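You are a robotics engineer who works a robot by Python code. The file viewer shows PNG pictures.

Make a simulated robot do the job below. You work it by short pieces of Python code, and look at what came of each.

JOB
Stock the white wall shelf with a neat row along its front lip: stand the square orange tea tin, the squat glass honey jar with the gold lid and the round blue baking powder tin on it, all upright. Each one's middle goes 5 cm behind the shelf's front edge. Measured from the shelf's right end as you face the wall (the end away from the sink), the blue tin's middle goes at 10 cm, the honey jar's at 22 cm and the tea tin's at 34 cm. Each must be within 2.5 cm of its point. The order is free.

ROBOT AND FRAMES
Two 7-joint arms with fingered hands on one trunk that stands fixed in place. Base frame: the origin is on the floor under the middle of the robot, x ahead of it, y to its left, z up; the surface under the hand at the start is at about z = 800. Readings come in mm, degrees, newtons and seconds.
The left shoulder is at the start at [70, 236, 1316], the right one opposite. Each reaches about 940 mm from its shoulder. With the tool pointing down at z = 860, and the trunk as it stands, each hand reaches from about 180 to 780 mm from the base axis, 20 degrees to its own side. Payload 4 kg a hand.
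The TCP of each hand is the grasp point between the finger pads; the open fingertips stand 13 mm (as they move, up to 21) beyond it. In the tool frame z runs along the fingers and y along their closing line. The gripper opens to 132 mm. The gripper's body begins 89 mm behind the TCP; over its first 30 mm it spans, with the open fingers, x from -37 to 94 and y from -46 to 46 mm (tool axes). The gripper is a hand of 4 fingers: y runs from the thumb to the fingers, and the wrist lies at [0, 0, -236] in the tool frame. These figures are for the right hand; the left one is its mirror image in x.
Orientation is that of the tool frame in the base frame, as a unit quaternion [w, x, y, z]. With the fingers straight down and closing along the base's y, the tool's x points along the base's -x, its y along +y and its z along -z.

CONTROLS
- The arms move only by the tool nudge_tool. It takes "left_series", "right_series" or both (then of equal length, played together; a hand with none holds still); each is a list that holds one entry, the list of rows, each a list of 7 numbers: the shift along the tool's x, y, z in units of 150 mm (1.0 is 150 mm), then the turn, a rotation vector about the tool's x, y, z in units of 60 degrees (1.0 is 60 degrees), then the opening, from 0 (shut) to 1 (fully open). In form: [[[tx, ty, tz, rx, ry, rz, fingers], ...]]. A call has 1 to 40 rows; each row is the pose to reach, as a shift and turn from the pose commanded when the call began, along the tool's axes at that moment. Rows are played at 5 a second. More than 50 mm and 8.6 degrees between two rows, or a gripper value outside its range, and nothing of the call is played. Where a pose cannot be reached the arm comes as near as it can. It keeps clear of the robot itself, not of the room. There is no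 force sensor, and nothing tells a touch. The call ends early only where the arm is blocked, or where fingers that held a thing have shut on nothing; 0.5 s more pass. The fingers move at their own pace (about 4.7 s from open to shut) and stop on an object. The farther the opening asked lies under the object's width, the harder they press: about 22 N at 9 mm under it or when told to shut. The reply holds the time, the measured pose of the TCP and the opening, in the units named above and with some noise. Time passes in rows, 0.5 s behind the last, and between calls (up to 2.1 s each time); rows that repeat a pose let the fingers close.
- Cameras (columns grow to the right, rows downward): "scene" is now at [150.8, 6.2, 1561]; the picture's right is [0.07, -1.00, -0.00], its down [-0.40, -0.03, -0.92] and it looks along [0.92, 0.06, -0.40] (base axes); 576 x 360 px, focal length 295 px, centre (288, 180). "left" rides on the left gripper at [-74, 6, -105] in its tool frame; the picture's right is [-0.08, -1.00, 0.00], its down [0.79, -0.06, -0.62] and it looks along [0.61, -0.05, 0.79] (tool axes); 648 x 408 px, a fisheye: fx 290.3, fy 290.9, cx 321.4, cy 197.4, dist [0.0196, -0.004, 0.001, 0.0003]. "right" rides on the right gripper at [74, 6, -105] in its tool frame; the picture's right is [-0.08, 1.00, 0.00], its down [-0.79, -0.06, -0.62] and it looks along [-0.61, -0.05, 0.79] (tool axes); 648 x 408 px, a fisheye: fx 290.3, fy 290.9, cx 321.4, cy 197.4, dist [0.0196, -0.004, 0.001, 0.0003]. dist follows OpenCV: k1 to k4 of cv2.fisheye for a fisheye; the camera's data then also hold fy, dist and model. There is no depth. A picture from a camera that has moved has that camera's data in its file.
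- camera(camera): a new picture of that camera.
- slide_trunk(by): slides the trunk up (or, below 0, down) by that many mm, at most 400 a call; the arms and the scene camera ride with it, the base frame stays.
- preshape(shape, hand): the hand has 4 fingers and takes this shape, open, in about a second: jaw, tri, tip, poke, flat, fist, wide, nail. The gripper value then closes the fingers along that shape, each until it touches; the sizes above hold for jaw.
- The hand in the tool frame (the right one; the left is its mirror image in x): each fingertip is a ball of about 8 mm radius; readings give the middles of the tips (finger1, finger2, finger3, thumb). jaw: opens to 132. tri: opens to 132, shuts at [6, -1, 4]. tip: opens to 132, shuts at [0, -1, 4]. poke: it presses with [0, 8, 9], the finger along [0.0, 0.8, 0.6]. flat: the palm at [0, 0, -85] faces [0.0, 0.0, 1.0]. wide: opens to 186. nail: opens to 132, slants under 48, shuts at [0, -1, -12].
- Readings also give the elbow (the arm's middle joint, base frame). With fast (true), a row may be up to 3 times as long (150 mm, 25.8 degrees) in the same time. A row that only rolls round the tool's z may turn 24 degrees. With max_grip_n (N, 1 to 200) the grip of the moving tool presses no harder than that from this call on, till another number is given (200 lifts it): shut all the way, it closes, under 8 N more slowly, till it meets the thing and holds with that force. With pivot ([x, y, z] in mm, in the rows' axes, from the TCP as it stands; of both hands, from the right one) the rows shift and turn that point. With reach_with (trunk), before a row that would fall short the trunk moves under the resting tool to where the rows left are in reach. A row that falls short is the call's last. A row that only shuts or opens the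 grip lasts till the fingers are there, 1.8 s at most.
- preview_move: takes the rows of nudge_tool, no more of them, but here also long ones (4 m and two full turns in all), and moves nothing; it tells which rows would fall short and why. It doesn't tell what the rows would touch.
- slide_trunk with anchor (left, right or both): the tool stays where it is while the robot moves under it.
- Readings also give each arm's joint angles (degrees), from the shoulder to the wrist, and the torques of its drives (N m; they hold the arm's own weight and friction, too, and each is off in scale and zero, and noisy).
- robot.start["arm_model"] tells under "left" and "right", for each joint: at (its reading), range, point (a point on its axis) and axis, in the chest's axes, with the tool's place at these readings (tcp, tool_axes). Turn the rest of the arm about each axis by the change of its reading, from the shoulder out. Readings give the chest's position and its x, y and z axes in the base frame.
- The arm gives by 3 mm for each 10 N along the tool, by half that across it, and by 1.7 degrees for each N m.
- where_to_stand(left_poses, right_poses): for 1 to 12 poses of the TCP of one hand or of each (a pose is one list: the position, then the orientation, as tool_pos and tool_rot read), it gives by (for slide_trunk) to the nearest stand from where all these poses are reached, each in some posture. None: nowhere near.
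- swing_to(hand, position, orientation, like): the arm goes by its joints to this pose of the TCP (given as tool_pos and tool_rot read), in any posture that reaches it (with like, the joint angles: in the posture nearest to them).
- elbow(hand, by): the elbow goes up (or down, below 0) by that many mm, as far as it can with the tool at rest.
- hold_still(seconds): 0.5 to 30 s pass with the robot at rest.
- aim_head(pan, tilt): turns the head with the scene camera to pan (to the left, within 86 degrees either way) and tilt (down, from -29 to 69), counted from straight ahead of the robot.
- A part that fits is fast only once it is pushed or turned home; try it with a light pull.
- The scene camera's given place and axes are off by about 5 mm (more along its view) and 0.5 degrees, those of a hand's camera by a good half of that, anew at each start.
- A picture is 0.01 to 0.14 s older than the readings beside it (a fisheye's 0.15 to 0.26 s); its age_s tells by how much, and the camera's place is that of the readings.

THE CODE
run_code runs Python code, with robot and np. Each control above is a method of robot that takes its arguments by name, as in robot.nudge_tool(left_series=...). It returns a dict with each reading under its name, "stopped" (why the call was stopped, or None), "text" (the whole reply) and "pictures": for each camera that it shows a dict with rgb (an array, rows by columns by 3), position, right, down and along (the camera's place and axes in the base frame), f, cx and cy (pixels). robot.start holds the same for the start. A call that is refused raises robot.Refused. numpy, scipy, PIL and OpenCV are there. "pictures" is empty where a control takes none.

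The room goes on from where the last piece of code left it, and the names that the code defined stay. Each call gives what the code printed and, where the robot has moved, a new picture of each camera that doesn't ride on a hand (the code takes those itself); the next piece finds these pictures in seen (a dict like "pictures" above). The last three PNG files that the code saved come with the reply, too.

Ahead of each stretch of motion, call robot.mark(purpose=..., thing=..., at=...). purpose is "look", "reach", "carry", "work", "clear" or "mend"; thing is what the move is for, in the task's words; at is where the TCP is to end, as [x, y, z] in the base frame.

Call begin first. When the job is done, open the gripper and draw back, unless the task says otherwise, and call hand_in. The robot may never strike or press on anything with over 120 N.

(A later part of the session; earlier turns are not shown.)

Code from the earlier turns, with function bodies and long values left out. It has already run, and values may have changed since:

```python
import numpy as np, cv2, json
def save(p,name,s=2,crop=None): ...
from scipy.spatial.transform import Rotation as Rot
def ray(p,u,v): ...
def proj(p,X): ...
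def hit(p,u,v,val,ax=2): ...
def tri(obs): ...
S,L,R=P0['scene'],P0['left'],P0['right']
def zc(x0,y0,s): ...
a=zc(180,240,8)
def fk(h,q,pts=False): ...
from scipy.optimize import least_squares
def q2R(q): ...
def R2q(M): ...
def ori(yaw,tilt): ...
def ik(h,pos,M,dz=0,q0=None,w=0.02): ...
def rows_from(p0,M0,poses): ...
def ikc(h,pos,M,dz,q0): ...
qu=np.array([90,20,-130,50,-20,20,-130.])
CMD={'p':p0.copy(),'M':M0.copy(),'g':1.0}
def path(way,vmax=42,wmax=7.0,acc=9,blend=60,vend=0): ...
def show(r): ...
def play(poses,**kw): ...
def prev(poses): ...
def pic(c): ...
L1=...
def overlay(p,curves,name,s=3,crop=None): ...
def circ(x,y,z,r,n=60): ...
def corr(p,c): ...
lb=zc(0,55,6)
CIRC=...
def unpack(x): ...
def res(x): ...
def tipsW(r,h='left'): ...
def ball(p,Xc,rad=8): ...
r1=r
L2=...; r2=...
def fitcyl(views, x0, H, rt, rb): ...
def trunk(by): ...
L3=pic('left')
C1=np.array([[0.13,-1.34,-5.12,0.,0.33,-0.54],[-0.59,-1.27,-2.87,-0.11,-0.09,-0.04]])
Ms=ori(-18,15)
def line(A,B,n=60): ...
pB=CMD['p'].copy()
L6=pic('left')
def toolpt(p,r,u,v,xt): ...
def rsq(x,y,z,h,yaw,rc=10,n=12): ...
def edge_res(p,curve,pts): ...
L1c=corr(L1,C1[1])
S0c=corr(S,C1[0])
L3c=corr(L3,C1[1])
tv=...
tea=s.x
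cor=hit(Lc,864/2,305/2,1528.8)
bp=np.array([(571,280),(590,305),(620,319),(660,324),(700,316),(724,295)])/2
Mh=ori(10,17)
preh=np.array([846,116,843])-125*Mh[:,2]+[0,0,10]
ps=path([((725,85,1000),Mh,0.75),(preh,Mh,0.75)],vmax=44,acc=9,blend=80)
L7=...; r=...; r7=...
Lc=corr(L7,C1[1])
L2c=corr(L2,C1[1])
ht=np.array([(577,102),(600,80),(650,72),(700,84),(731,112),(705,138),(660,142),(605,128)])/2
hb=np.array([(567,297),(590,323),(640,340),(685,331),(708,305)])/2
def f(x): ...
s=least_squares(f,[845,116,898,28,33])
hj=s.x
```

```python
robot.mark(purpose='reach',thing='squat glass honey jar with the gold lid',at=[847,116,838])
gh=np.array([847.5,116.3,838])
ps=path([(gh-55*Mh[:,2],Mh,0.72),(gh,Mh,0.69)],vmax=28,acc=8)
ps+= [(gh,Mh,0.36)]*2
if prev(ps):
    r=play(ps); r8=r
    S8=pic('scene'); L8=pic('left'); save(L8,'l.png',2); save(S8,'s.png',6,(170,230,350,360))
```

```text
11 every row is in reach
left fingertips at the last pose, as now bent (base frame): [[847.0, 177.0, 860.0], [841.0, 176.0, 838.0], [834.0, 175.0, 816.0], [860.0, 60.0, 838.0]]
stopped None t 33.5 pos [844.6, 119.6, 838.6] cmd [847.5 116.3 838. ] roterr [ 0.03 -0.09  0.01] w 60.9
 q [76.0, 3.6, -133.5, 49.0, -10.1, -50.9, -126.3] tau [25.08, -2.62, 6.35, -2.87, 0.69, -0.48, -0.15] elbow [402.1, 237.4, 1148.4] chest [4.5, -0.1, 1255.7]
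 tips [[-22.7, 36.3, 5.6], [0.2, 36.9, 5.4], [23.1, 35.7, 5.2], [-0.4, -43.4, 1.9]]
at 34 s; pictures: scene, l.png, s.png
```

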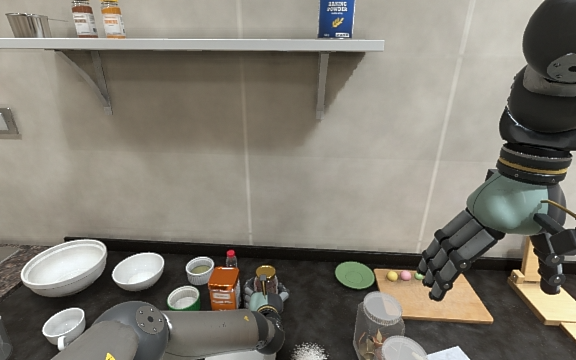

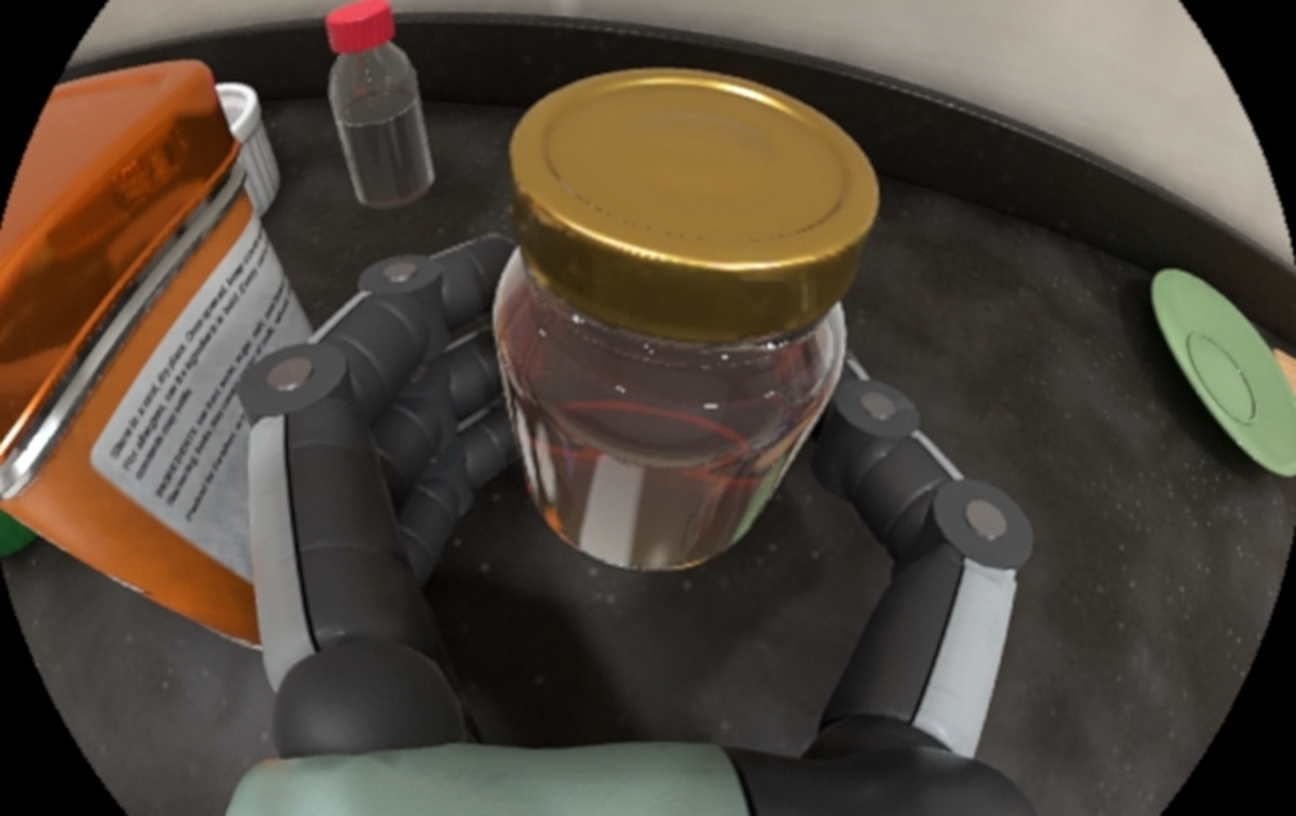

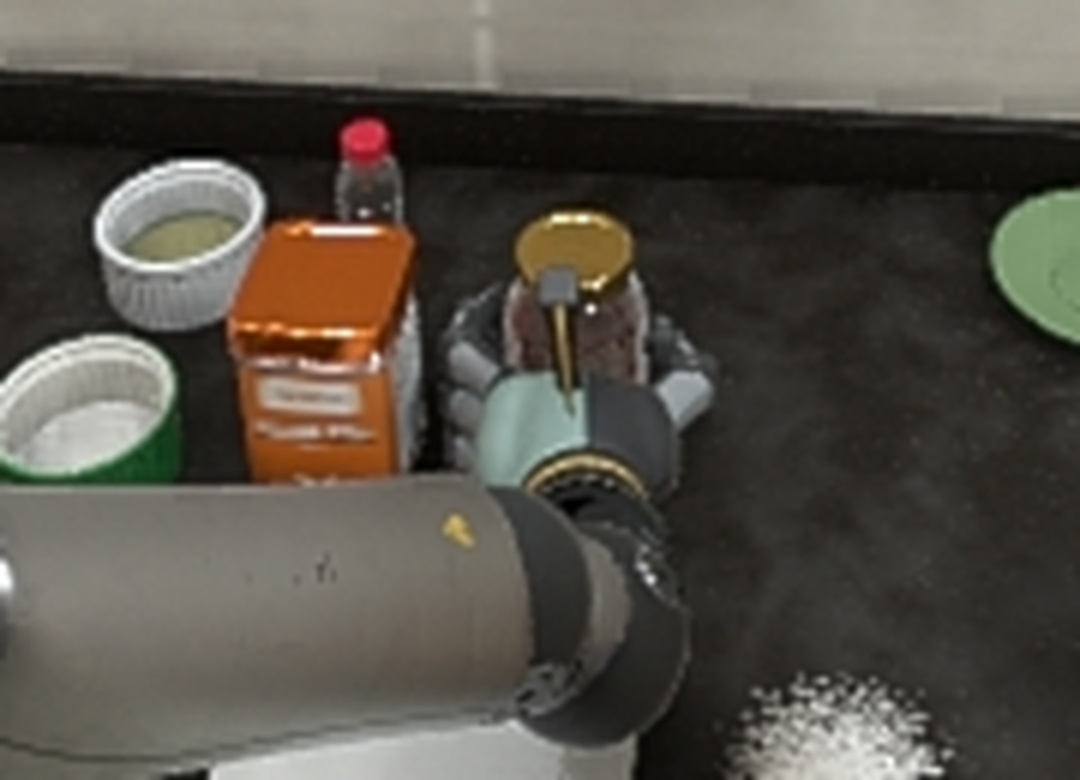

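```python
ht8=np.array([(510,152),(535,106),(595,77),(670,68),(750,82),(825,118),(870,165),(876,210),(830,254),(750,267),(660,257),(570,222)])/2
hb8=np.array([(540,515),(575,550),(640,571),(700,565),(745,535)])/2
print(fitcyl([(corr(L8,C1[1]),'top',ht8),(corr(L8,C1[1]),'bot',hb8)],[845,116,802,0.1,0.1],95,28.6,34)[:2])
robot.mark(purpose='carry',thing='squat glass honey jar with the gold lid',at=[893,73,1567])
r=trunk(175); r9=r
S9=pic('scene'); L9=pic('left'); save(L9,'l.png',2)
```

```text
(array([844.85, 115.21, 802.25,   0.04,   0.84]), np.float64(0.6197382365911753))
dz 175.0
stopped None t 36.2 pos [846.9, 117.8, 1011.9] cmd [ 847.5  116.3 1013. ] roterr [ 0.08  0.07 -0.08] w 60.5
 q [76.1, 3.5, -133.6, 49.0, -10.2, -51.0, -126.0] tau [30.4, -0.27, 7.19, -4.04, 0.98, -1.82, -0.1] elbow [401.1, 234.9, 1325.6] chest [7.1, -1.1, 1429.8]
 tips [[-24.0, 35.2, 4.8], [0.3, 35.2, 5.3], [23.1, 35.7, 5.2], [-0.4, -43.4, 1.9]]
at 36 s; pictures: scene, l.png
```

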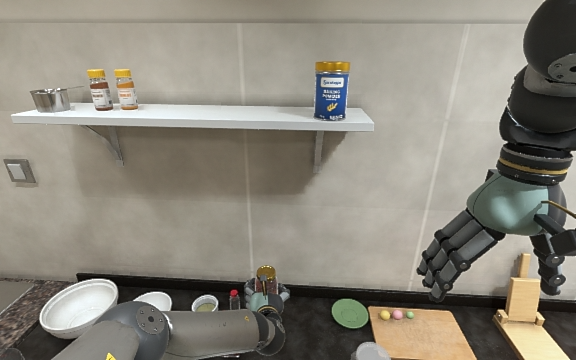

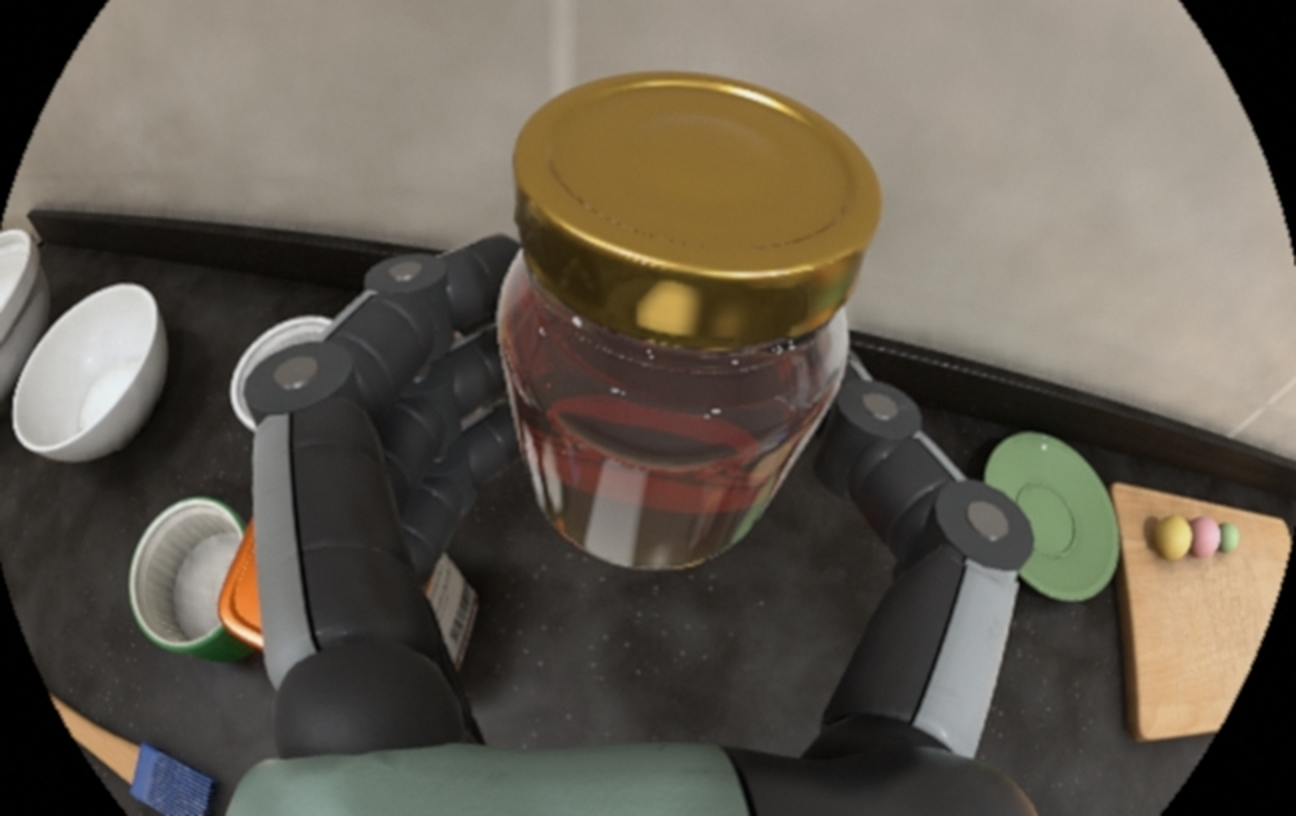

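```python
Mj=ori(-6,17)
tj=np.array([893.5,73,1565.8])
ps=path([((760,90,1250),ori(0,17),0.36),((760,88,1612),Mj,0.36),(tj+[0,0,30],Mj,0.36),(tj+[0,0,6],Mj,0.36)],vmax=44,acc=8,blend=[100,60,20])
ps+=[(tj+[0,0,d],Mj,0.36) for d in (2.7,0)]
print(np.array([p[0] for p in ps])[-13:])
if prev(ps):
    r=play(ps); r10=r
    S10=pic('scene'); L10=pic('left'); save(L10,'l.png',2); save(S10,'s.png',6,(180,20,400,170))
```

```text
[[ 760.     88.79 1468.43]
 [ 760.     88.56 1510.82]
 [ 760.01   88.32 1553.2 ]
 [ 767.81   87.26 1586.73]
 [ 790.39   84.61 1603.49]
 [ 825.61   80.63 1604.04]
 [ 858.58   76.92 1600.04]
 [ 882.98   74.18 1595.83]
 [ 892.2    73.15 1585.49]
 [ 893.5    73.   1575.51]
 [ 893.5    73.   1571.8 ]
 [ 893.5    73.   1568.5 ]
 [ 893.5    73.   1565.8 ]]
26 every row is in reach
left fingertips at the last pose, as now bent (base frame): [[906.0, 109.0, 1587.0], [900.0, 110.0, 1565.0], [893.0, 111.0, 1543.0], [890.0, 32.0, 1566.0]]
stopped None t 41.9 pos [892.0, 75.2, 1567.6] cmd [ 893.5   73.  1565.8] roterr [-0.08 -0.3   0.11] w 60.5
 q [117.2, 13.4, -95.8, 53.9, -44.8, -20.5, -149.9] tau [26.31, 1.33, 9.39, -2.75, 1.2, -0.4, -0.06] elbow [378.5, 286.7, 1586.7] chest [6.7, -0.5, 1430.7]
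 tips [[-24.0, 35.2, 4.8], [0.3, 35.2, 5.3], [23.1, 35.7, 5.2], [-0.4, -43.4, 1.9]]
at 42 s; pictures: scene, l.png, s.png
```

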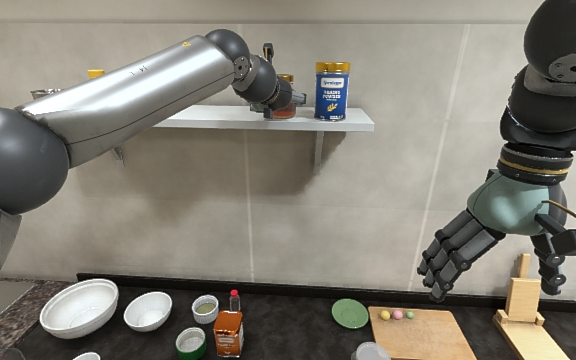

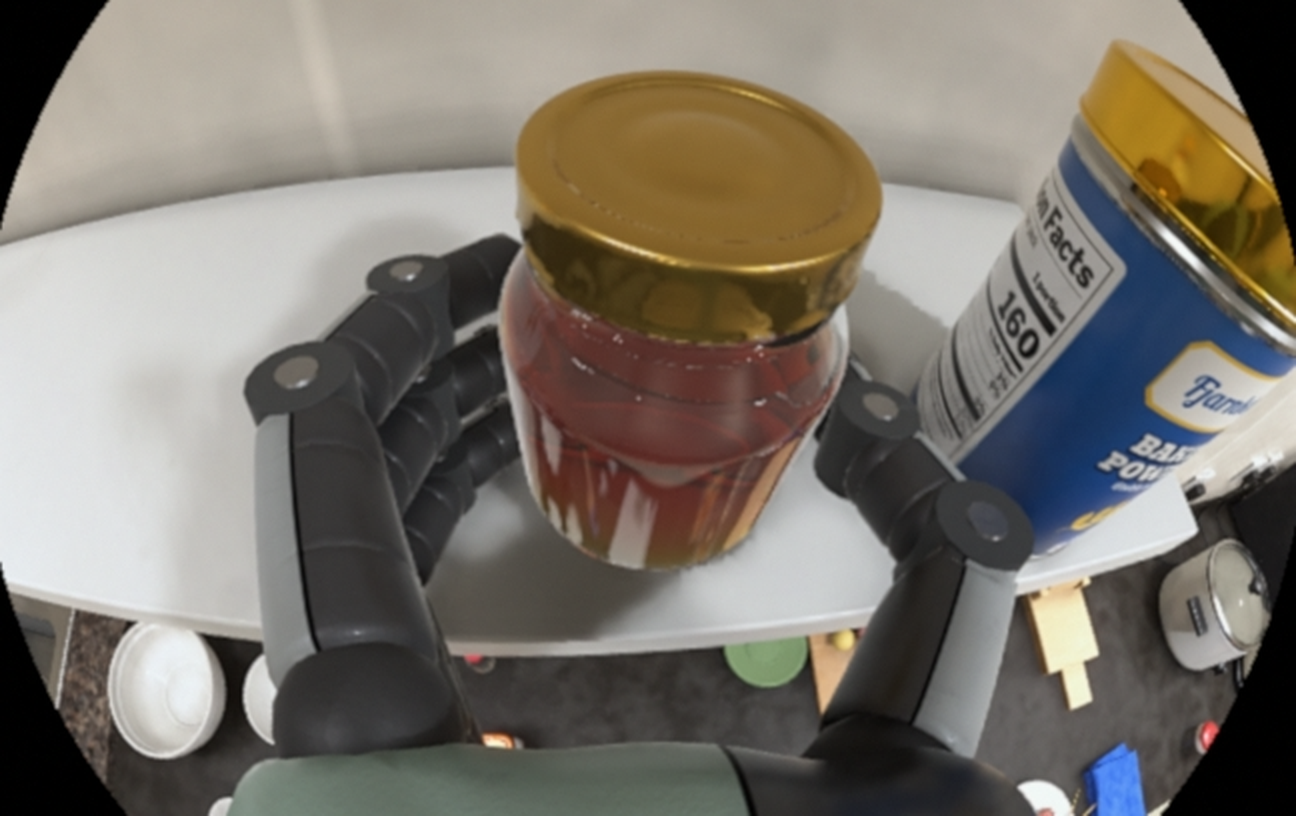

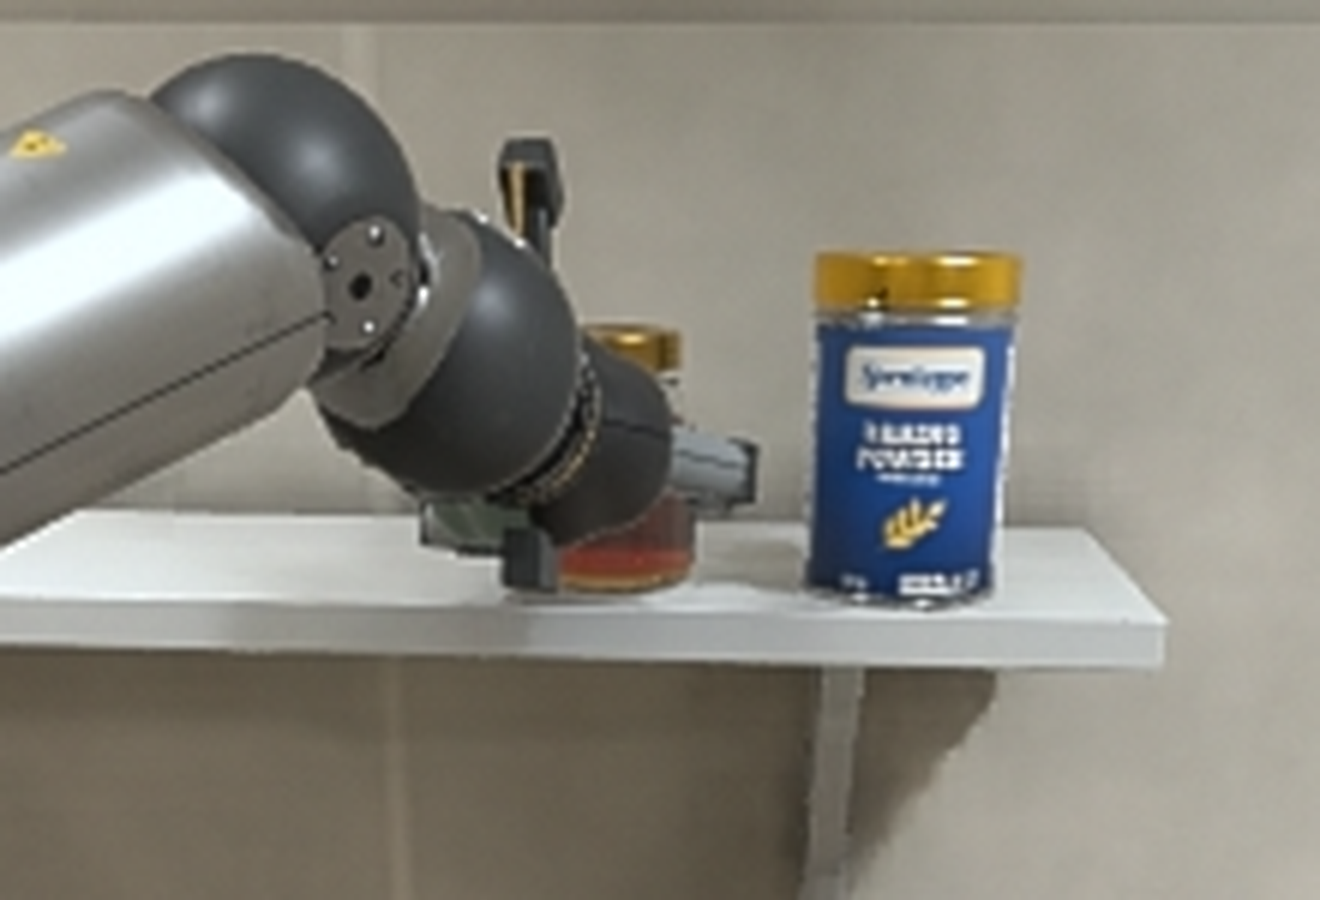

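```python
robot.mark(purpose='clear',thing='squat glass honey jar with the gold lid',at=[765,87,1590])
pB=CMD['p'].copy()
CMD['g']=0.71
ps=[(pB,Mj,0.71)]+path([((765,86,1590),Mj,0.71)],vmax=36,acc=9)
r=play(ps); r11=r
S11=pic('scene'); L11=pic('left'); save(L11,'l.png',2)
print('100',[toolpt(L7,r7,u/2,v/2,x_).round(0) for u,v,x_ in [(196,408,-33),(287,292,-32),(328,281,-32),(196,408,-30),(287,292,-29)]])
L7c=corr(L7,C1[1]);L9c=corr(L9,C1[1]); l7=zc(30,0,4)
rv=[(L7c,np.array([l7(*q) for q in [(56,590),(85,510),(160,438),(270,390),(110,632),(210,590),(300,505)]])),
    (L9c,np.array([(130,580),(150,527),(200,497),(235,510),(145,628),(185,648)])/2),
    (S0c,np.array([(511,948),(607,932),(568,902),(548,976)])/3)]
s=least_squares(lambda x:np.concatenate([edge_res(p,circ(*x),q) for p,q in rv]),[776,343,846,44]); print('ramekin',s.x,np.std(s.fun))
tv+=[(L7c,'t',np.array([l7(*q) for q in [(265,305),(370,200),(600,106),(700,107),(670,210),(400,319),(540,315)]])),(L7c,'b',np.array([l7(*q) for q in [(826,580),(775,680)]]))]
def f(x): return np.concatenate([edge_res(p,rsq(x[0],x[1],x[2] if k=='t' else 800,x[3],x[4],x[5]),pts) for p,k,pts in tv]+[[(x[5]-11)/3]])
s=least_squares(f,tea); tea=s.x; print('tea',tea,np.std(s.fun))
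```

```text
stopped None t 45.3 pos [763.2, 88.1, 1591.0] cmd [ 765.   86. 1590.] roterr [-0.17 -0.29  0.04] w 94.4
 q [124.0, 27.5, -89.6, 86.7, -62.5, -29.4, -131.8] tau [21.37, -0.67, 10.91, -3.47, 0.8, -0.53, -0.15] elbow [338.1, 369.0, 1612.6] chest [4.5, 0.6, 1430.6]
 tips [[-23.3, 55.3, 5.9], [-0.3, 54.8, 5.6], [23.3, 54.0, 5.4], [0.4, -55.9, 4.3]]
100 [array([-33.,  61., -58.]), array([-32.,  64., -26.]), array([-32.,  58., -22.]), array([-30.,  65., -55.]), array([-29.,  68., -20.])]
ramekin [782.17 350.2  842.68  44.59] 0.8538167449247478
tea [801.15 229.94 912.56  37.85  -0.13  11.46] 1.0701003252291468
at 45 s; pictures: scene, l.png
```

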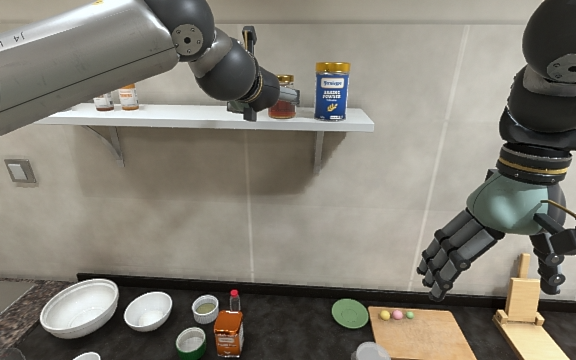

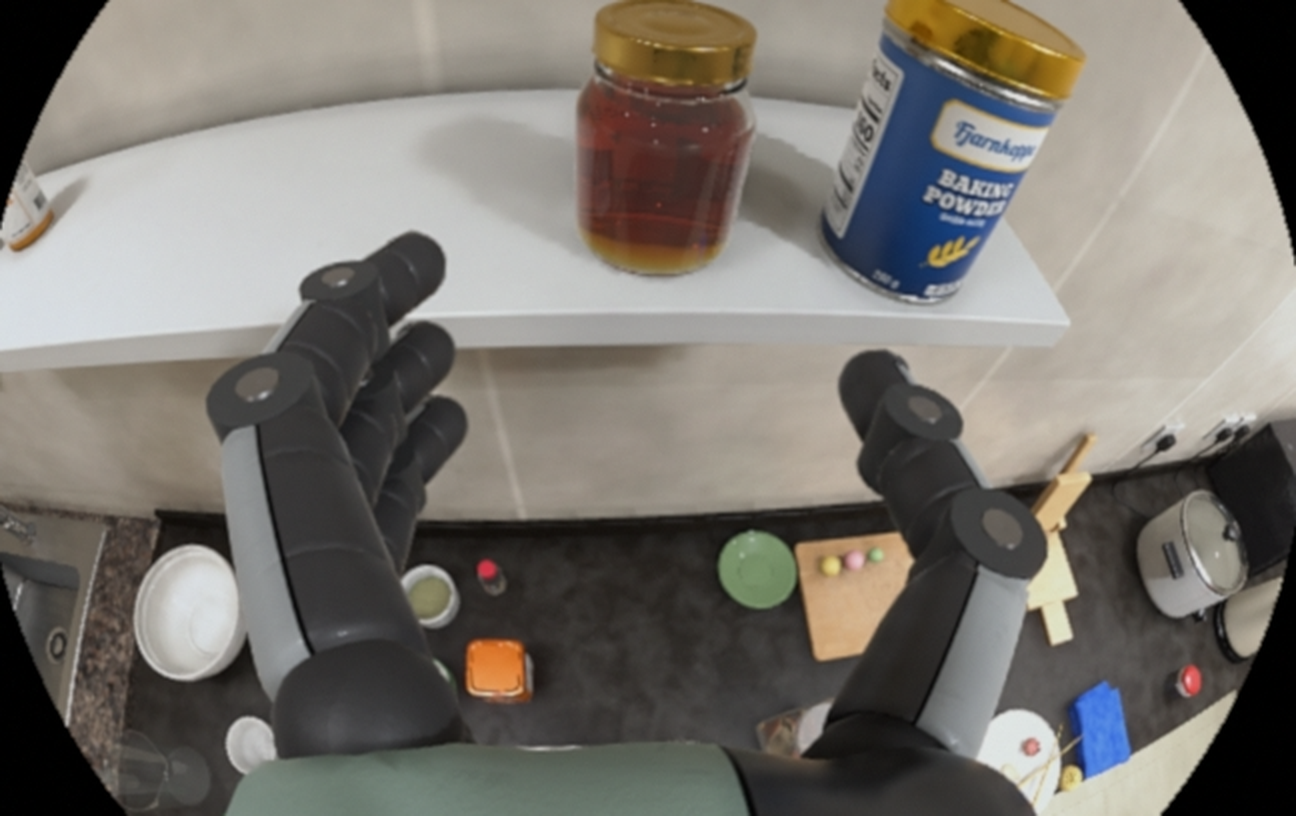

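```python
Lc=corr(L11,C1[1])
cor=hit(Lc,1070/2,324/2,1529.5)
bp=np.array([(585,240),(610,266),(655,276),(700,269),(722,250)])/2
s=least_squares(lambda x:edge_res(Lc,circ(x[0],x[1],1532,x[2]),bp)+[(x[2]-34)],[890,70,34]); print('corner',cor,'jar',s.x)
Mt=ori(0,17)
robot.mark(purpose='reach',thing='square orange tea tin',at=[801,231,859])
r=trunk(-115)
pret=np.array([801,229,859])-125*Mt[:,2]+[0,0,12]
ps=path([((685,222,1020),Mt,0.76),(pret,Mt,0.76)],vmax=44,acc=9,blend=80)
if prev(ps):
    r=play(ps); r12=r
    S12=pic('scene'); L12=pic('left')
    overlay(corr(L12,C1[1]),[rsq(*tea),rsq(tea[0],tea[1],800,*tea[3:]),circ(782.2,350.2,842.7,44.6)],'l.png',2)
```

```text
corner [ 837.55 -145.55 1529.5 ] jar [888.37  69.65  33.25]
dz -115.0
stopped None t 47.3 pos [761.0, 88.5, 1478.1] cmd [ 765.   86. 1475.] roterr [-0.17 -0.29  0.04] w 94.4
 q [124.2, 27.5, -89.7, 86.6, -62.5, -29.3, -131.8] tau [20.51, -0.22, 10.38, -2.91, 0.88, -0.75, -0.09] elbow [339.0, 369.9, 1500.9] chest [3.7, -0.8, 1315.3]
 tips [[-23.3, 55.3, 5.9], [-0.3, 54.8, 5.6], [23.3, 54.0, 5.4], [0.4, -55.9, 4.3]]
19 left hand would fall short: row 17, 18, 19 (row 17: joint 3, 7 at its end (1 is at the shoulder); short by 21.0 mm and 1.0 degrees; another posture of the arm reaches the last pose; with reach_with the robot looks for a place from which the rows are in reach)
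left fingertips at the last pose, as now bent (base frame): [[692.0, 286.0, 929.0], [685.0, 286.0, 907.0], [679.0, 285.0, 885.0], [684.0, 175.0, 907.0]]
at 47 s; pictures: scene
```

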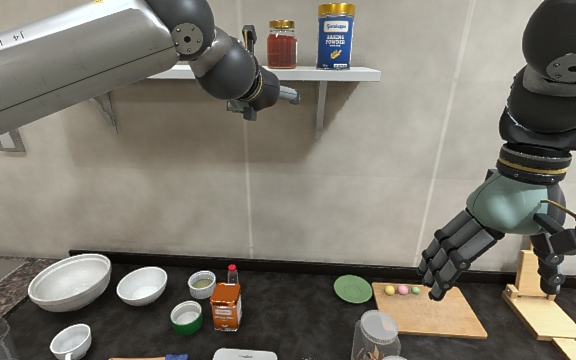

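```python
for tilt in (17,22):
  for yaw,back in ((0,95),(3,100),(6,105)):
    Mt=ori(0,tilt); Mp=ori(yaw,tilt); gt=np.array([803,229,859])
    pret=gt-back*Mp[:,2]+[0,0,10]
    ps=path([((pret[0],pret[1]-5,1020),Mp,0.76),(pret,Mp,0.76)],vmax=44,acc=9,blend=80)
    print(tilt,yaw,back,pret)
    prev(ps+[(gt-60*Mt[:,2],Mt,0.74),(gt-30*Mt[:,2],Mt,0.74),(gt,Mt,0.73),((760,210,1135),Mt,0.4),((760,198,1515),Mt,0.4),((893,193,1500),Mt,0.4),((893,193,1472),Mt,0.4)])
    print('   ',ikc('left',pret,Mp,0,qu)[:2],ikc('left',gt,Mt,0,qu)[:2])
```

```text
17 0 95 [712.15 229.   896.78]
26 every row is in reach
left fingertips at the last pose, as now bent (base frame): [[903.0, 250.0, 1493.0], [896.0, 250.0, 1471.0], [889.0, 249.0, 1449.0], [894.0, 139.0, 1472.0]]
    (array([  78.26,   33.81, -141.13,   87.37,   39.28,  -53.84, -169.21]), np.float64(0.09087213885916089)) (array([  69.66,   24.78, -131.47,   59.79,   24.8 ,  -40.17, -157.19]), np.float64(0.03614796262760301))
17 3 100 [707.5  224.   898.24]
26 every row is in reach
left fingertips at the last pose, as now bent (base frame): [[903.0, 250.0, 1493.0], [896.0, 250.0, 1471.0], [889.0, 249.0, 1449.0], [894.0, 139.0, 1472.0]]
    (array([  79.64,   31.47, -142.79,   88.62,   37.55,  -59.63, -165.7 ]), np.float64(0.09842683724073338)) (array([  69.66,   24.78, -131.47,   59.79,   24.8 ,  -40.17, -157.19]), np.float64(0.03614796262760301))
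17 6 105 [703.14 218.5  899.7 ]
26 every row is in reach
left fingertips at the last pose, as now bent (base frame): [[903.0, 250.0, 1493.0], [896.0, 250.0, 1471.0], [889.0, 249.0, 1449.0], [894.0, 139.0, 1472.0]]
    (array([  81.38,   28.82, -144.35,   89.8 ,   33.29,  -65.41, -159.74]), np.float64(0.10535004376004473)) (array([  69.66,   24.78, -131.47,   59.79,   24.8 ,  -40.17, -157.19]), np.float64(0.03614796262760301))
22 0 95 [714.92 229.   904.59]
26 every row is in reach
left fingertips at the last pose, as now bent (base frame): [[905.0, 251.0, 1492.0], [896.0, 250.0, 1471.0], [887.0, 249.0, 1450.0], [894.0, 139.0, 1472.0]]
    (array([  81.49,   37.06, -136.73,   91.34,   25.72,  -52.11, -163.73]), np.float64(0.07631703596439238)) (array([  72.39,   26.41, -129.37,   63.2 ,   16.44,  -38.36, -154.74]), np.float64(0.0324901860881761))
22 3 100 [710.41 224.15 906.46]
26 every row is in reach
left fingertips at the last pose, as now bent (base frame): [[905.0, 251.0, 1492.0], [896.0, 250.0, 1471.0], [887.0, 249.0, 1450.0], [894.0, 139.0, 1472.0]]
    (array([  82.5 ,   35.2 , -137.35,   92.57,   22.94,  -57.28, -159.71]), np.float64(0.07981250369717624)) (array([  72.39,   26.41, -129.37,   63.2 ,   16.44,  -38.36, -154.74]), np.float64(0.0324901860881761))
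22 6 105 [706.18 218.82 908.33]
26 every row is in reach
left fingertips at the last pose, as now bent (base frame): [[905.0, 251.0, 1492.0], [896.0, 250.0, 1471.0], [887.0, 249.0, 1450.0], [894.0, 139.0, 1472.0]]
    (array([  83.58,   33.14, -137.57,   93.58,   18.1 ,  -62.22, -153.94]), np.float64(0.0814823322755273)) (array([  72.39,   26.41, -129.37,   63.2 ,   16.44,  -38.36, -154.74]), np.float64(0.0324901860881761))
at 47 s; pictures: scene
```

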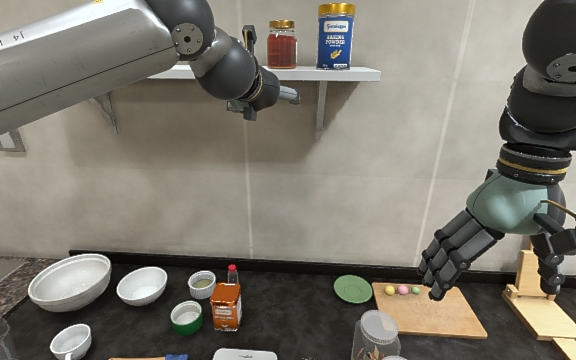

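```python
Mt=ori(0,20); Mp=ori(3,20); gt=np.array([803,229,859])
pret=gt-100*Mp[:,2]+[0,0,10]
ps=path([((pret[0],pret[1]-5,1020),Mp,0.76),(pret,Mp,0.76)],vmax=44,acc=9,blend=80)
if prev(ps):
    r=play(ps); r12=r
    S12=pic('scene'); L12=pic('left')
    overlay(corr(L12,C1[1]),[rsq(*tea),rsq(tea[0],tea[1],800,*tea[3:]),circ(782.2,350.2,842.7,44.6)],'l.png',2)
```

```text
19 every row is in reach
left fingertips at the last pose, as now bent (base frame): [[718.0, 282.0, 924.0], [710.0, 281.0, 902.0], [702.0, 280.0, 880.0], [714.0, 170.0, 903.0]]
stopped None t 51.4 pos [707.0, 225.2, 904.5] cmd [709.16 224.08 903.2 ] roterr [-0.06 -0.05 -0.11] w 99.5
 q [86.8, 29.9, -148.3, 92.7, 27.3, -61.0, -153.1] tau [21.74, 1.15, 7.08, -0.38, 0.9, -0.33, -0.13] elbow [376.0, 390.5, 1272.6] chest [6.2, 1.6, 1315.3]
 tips [[-23.0, 58.1, 6.0], [0.1, 57.1, 6.1], [23.1, 57.9, 4.6], [0.2, -59.3, 4.0]]
at 51 s; pictures: scene, l.png
```

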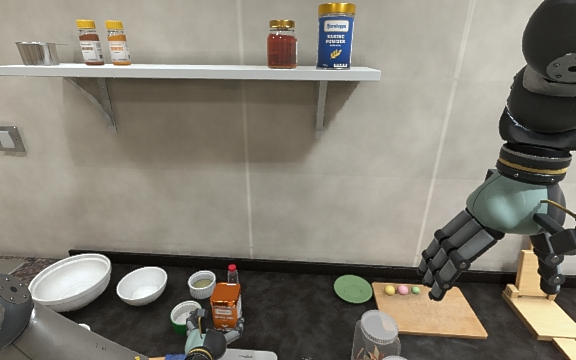

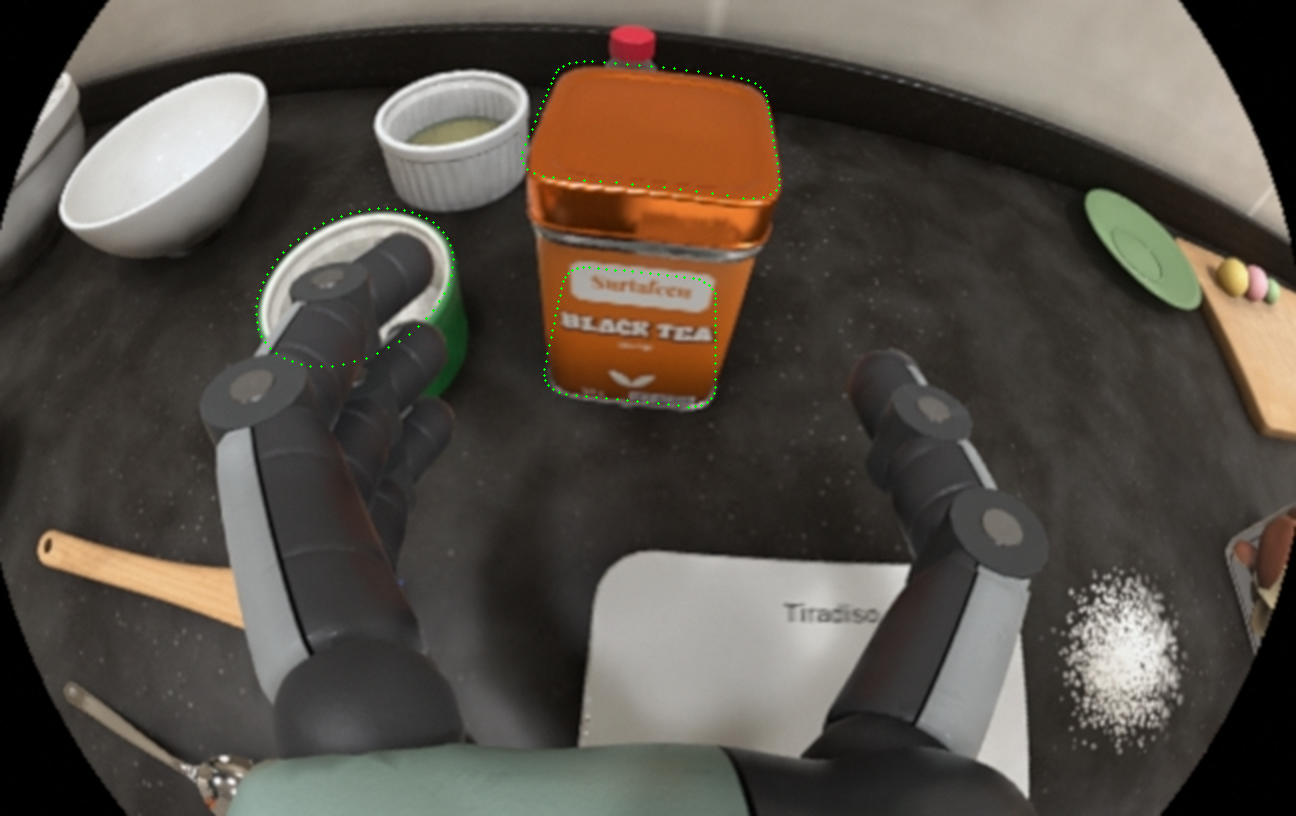

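```python
gt=np.array([801,229.8,858])
robot.mark(purpose='reach',thing='square orange tea tin',at=[801,230,858])
ps=path([(gt-50*Mt[:,2],Mt,0.73),(gt,Mt,0.70)],vmax=28,acc=8)
ps+= [(gt,Mt,0.39)]*2
if prev(ps):
    r=play(ps); r13=r
    S13=pic('scene'); L13=pic('left'); save(L13,'l.png',2); save(S13,'s.png',6,(140,240,320,360))
```

```text
10 every row is in reach
left fingertips at the last pose, as now bent (base frame): [[813.0, 290.0, 879.0], [805.0, 289.0, 857.0], [796.0, 290.0, 836.0], [803.0, 173.0, 858.0]]
stopped None t 54.7 pos [797.7, 232.7, 858.6] cmd [801.  229.8 858. ] roterr [-0.01 -0.05  0.41] w 67.5
 q [75.3, 24.7, -137.7, 64.9, 19.3, -42.6, -149.3] tau [23.8, 3.14, 6.56, -1.99, 0.87, -0.5, -0.17] elbow [376.4, 362.1, 1212.6] chest [4.4, -0.2, 1315.5]
 tips [[-22.9, 40.0, 5.1], [-0.3, 40.2, 4.6], [22.8, 40.2, 5.1], [0.4, -45.3, 4.1]]
at 55 s; pictures: scene, l.png, s.png
```

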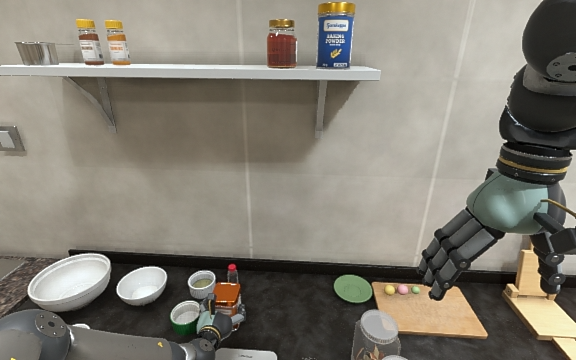

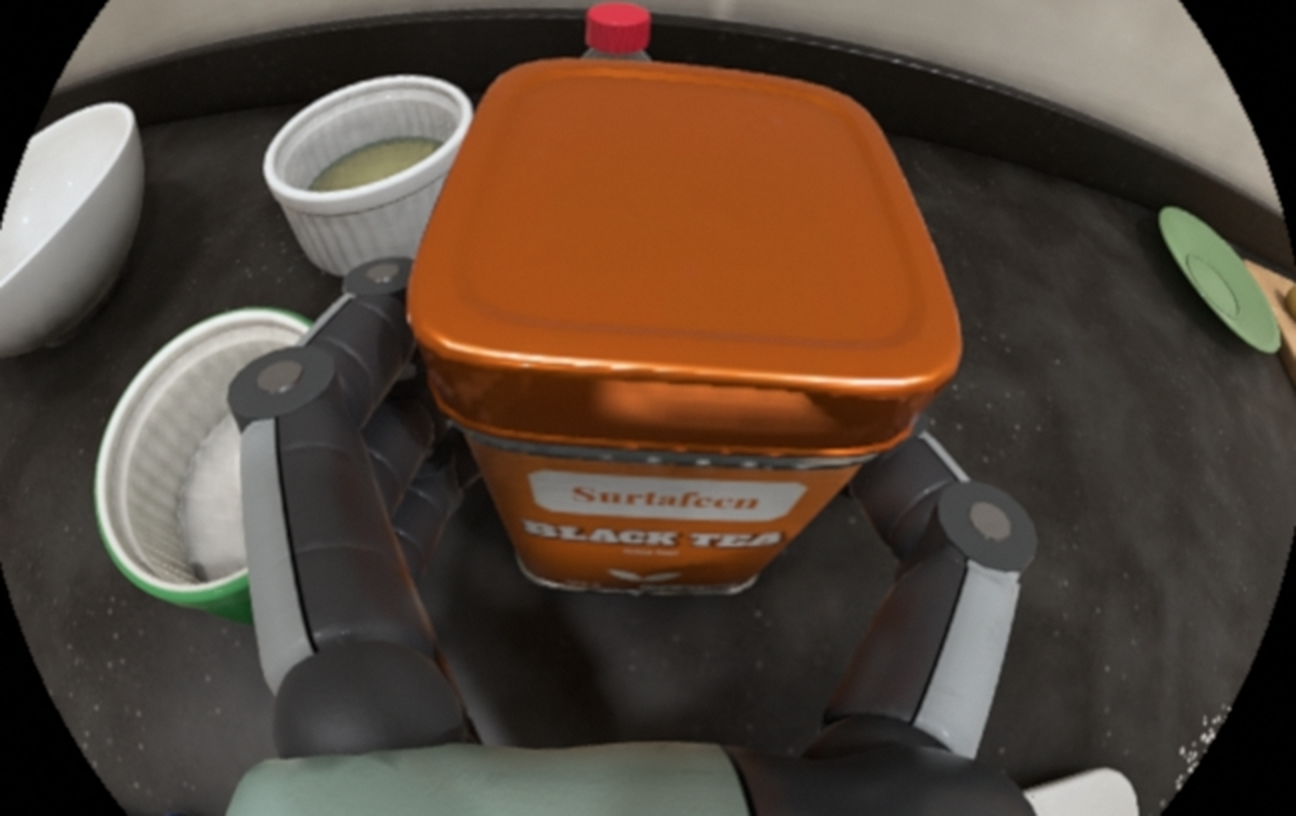

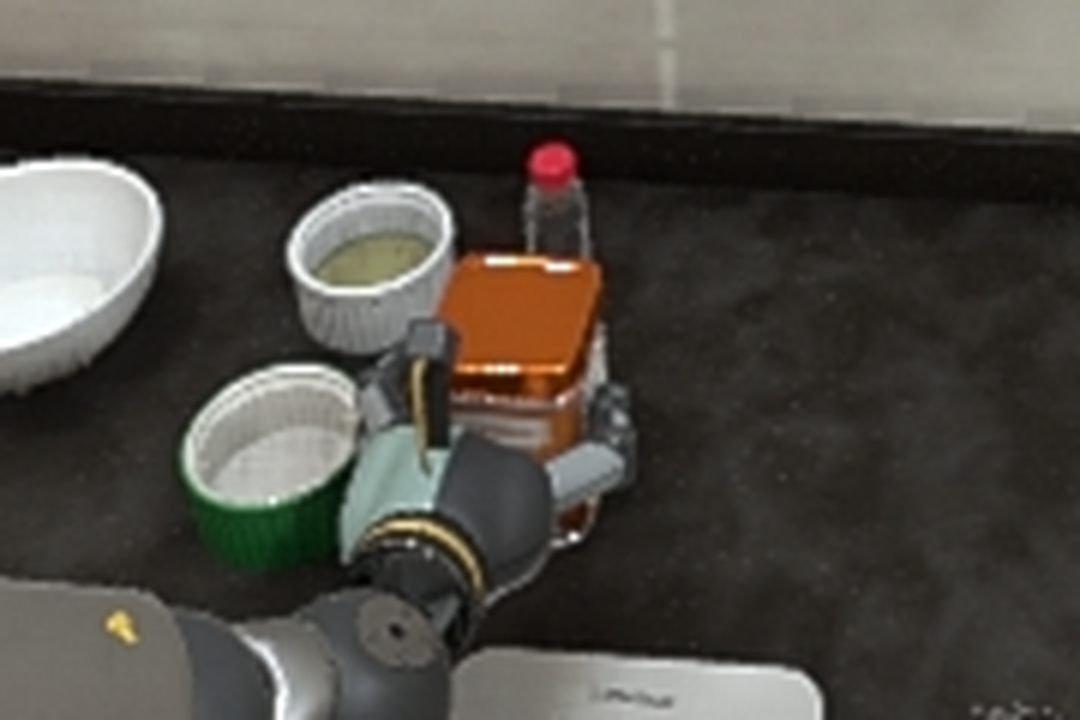

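```python
Lc=corr(L13,C1[1])
tt=np.array([(430,220),(470,125),(600,59),(750,71),(900,170),(940,265),(820,383),(600,364),(480,352)])/2
tb=np.array([(560,590),(640,596),(720,596)])/2
s=least_squares(lambda x:edge_res(Lc,rsq(x[0],x[1],x[2],37.5,x[3],11.5),tt)+edge_res(Lc,rsq(x[0],x[1],800,37.3,x[3],11.5),tb),[800,230,912,0.1]); print(s.x,np.std(s.fun))
robot.mark(purpose='carry',thing='square orange tea tin',at=[890,192,1587])
r=trunk(120); r14=r
S14=pic('scene'); L14=pic('left'); save(L14,'l.png',2)
```

```text
[798.95 228.29 913.85  -0.78] 0.9747253807998115
dz 120.0
stopped None t 56.8 pos [798.5, 231.7, 976.8] cmd [801.  229.8 978. ] roterr [-0.04  0.04  0.25] w 67.4
 q [75.0, 24.7, -137.6, 64.6, 19.5, -42.4, -149.4] tau [25.94, 2.33, 7.93, -2.51, 1.36, -0.81, -0.19] elbow [374.6, 360.7, 1330.9] chest [6.5, 0.2, 1434.8]
 tips [[-22.9, 40.0, 5.1], [-0.3, 40.2, 4.6], [22.8, 40.2, 5.1], [0.4, -45.3, 4.1]]
at 57 s; pictures: scene, l.png
```

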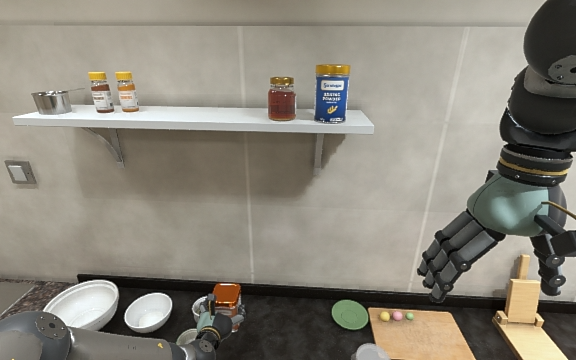

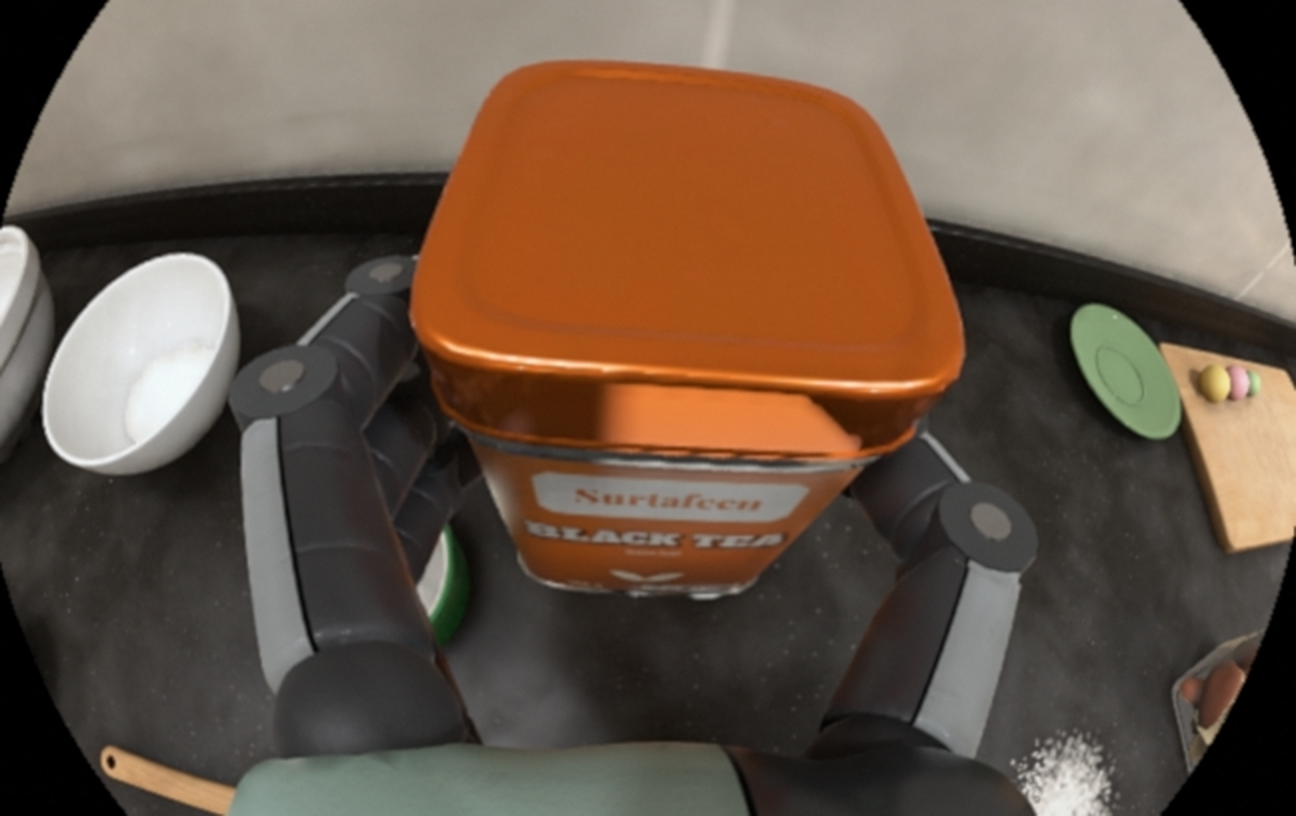

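```python
Mk=ori(0.7,20)
tk=np.array([891,193,1585.6])
ps=path([((760,205,1250),Mk,0.39),((760,193,1632),Mk,0.39),(tk+[0,0,30],Mk,0.39),(tk+[0,0,6],Mk,0.39)],vmax=44,acc=8,blend=[100,60,20])
ps+=[(tk+[0,0,d],Mk,0.39) for d in (2.7,0)]
print(np.array([p[0] for p in ps])[-12:])
if prev(ps):
    r=play(ps); r15=r
    S15=pic('scene'); L15=pic('left'); save(L15,'l.png',2); save(S15,'s.png',6,(170,20,390,170))
```

```text
[[ 760.    196.24 1528.77]
 [ 760.    194.92 1571.  ]
 [ 767.03  193.81 1605.28]
 [ 788.82  193.17 1622.84]
 [ 823.3   193.   1624.08]
 [ 856.24  193.   1619.95]
 [ 880.58  193.   1615.6 ]
 [ 889.72  193.   1605.23]
 [ 891.    193.   1595.29]
 [ 891.    193.   1591.6 ]
 [ 891.    193.   1588.3 ]
 [ 891.    193.   1585.6 ]]
27 every row is in reach
left fingertips at the last pose, as now bent (base frame): [[901.0, 236.0, 1607.0], [893.0, 236.0, 1585.0], [885.0, 236.0, 1563.0], [893.0, 150.0, 1585.0]]
stopped None t 62.3 pos [889.5, 196.0, 1589.3] cmd [ 891.   193.  1585.6] roterr [-0.02 -0.21  0.13] w 67.4
 q [121.5, 21.0, -100.0, 53.5, -49.3, -15.5, -149.5] tau [24.56, 0.2, 8.28, -2.71, 1.08, -0.53, -0.09] elbow [359.3, 331.0, 1606.8] chest [6.4, -0.0, 1434.6]
 tips [[-22.9, 40.0, 5.1], [-0.3, 40.2, 4.6], [23.2, 38.9, 5.4], [0.4, -45.3, 4.1]]
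at 62 s; pictures: scene, l.png, s.png
```

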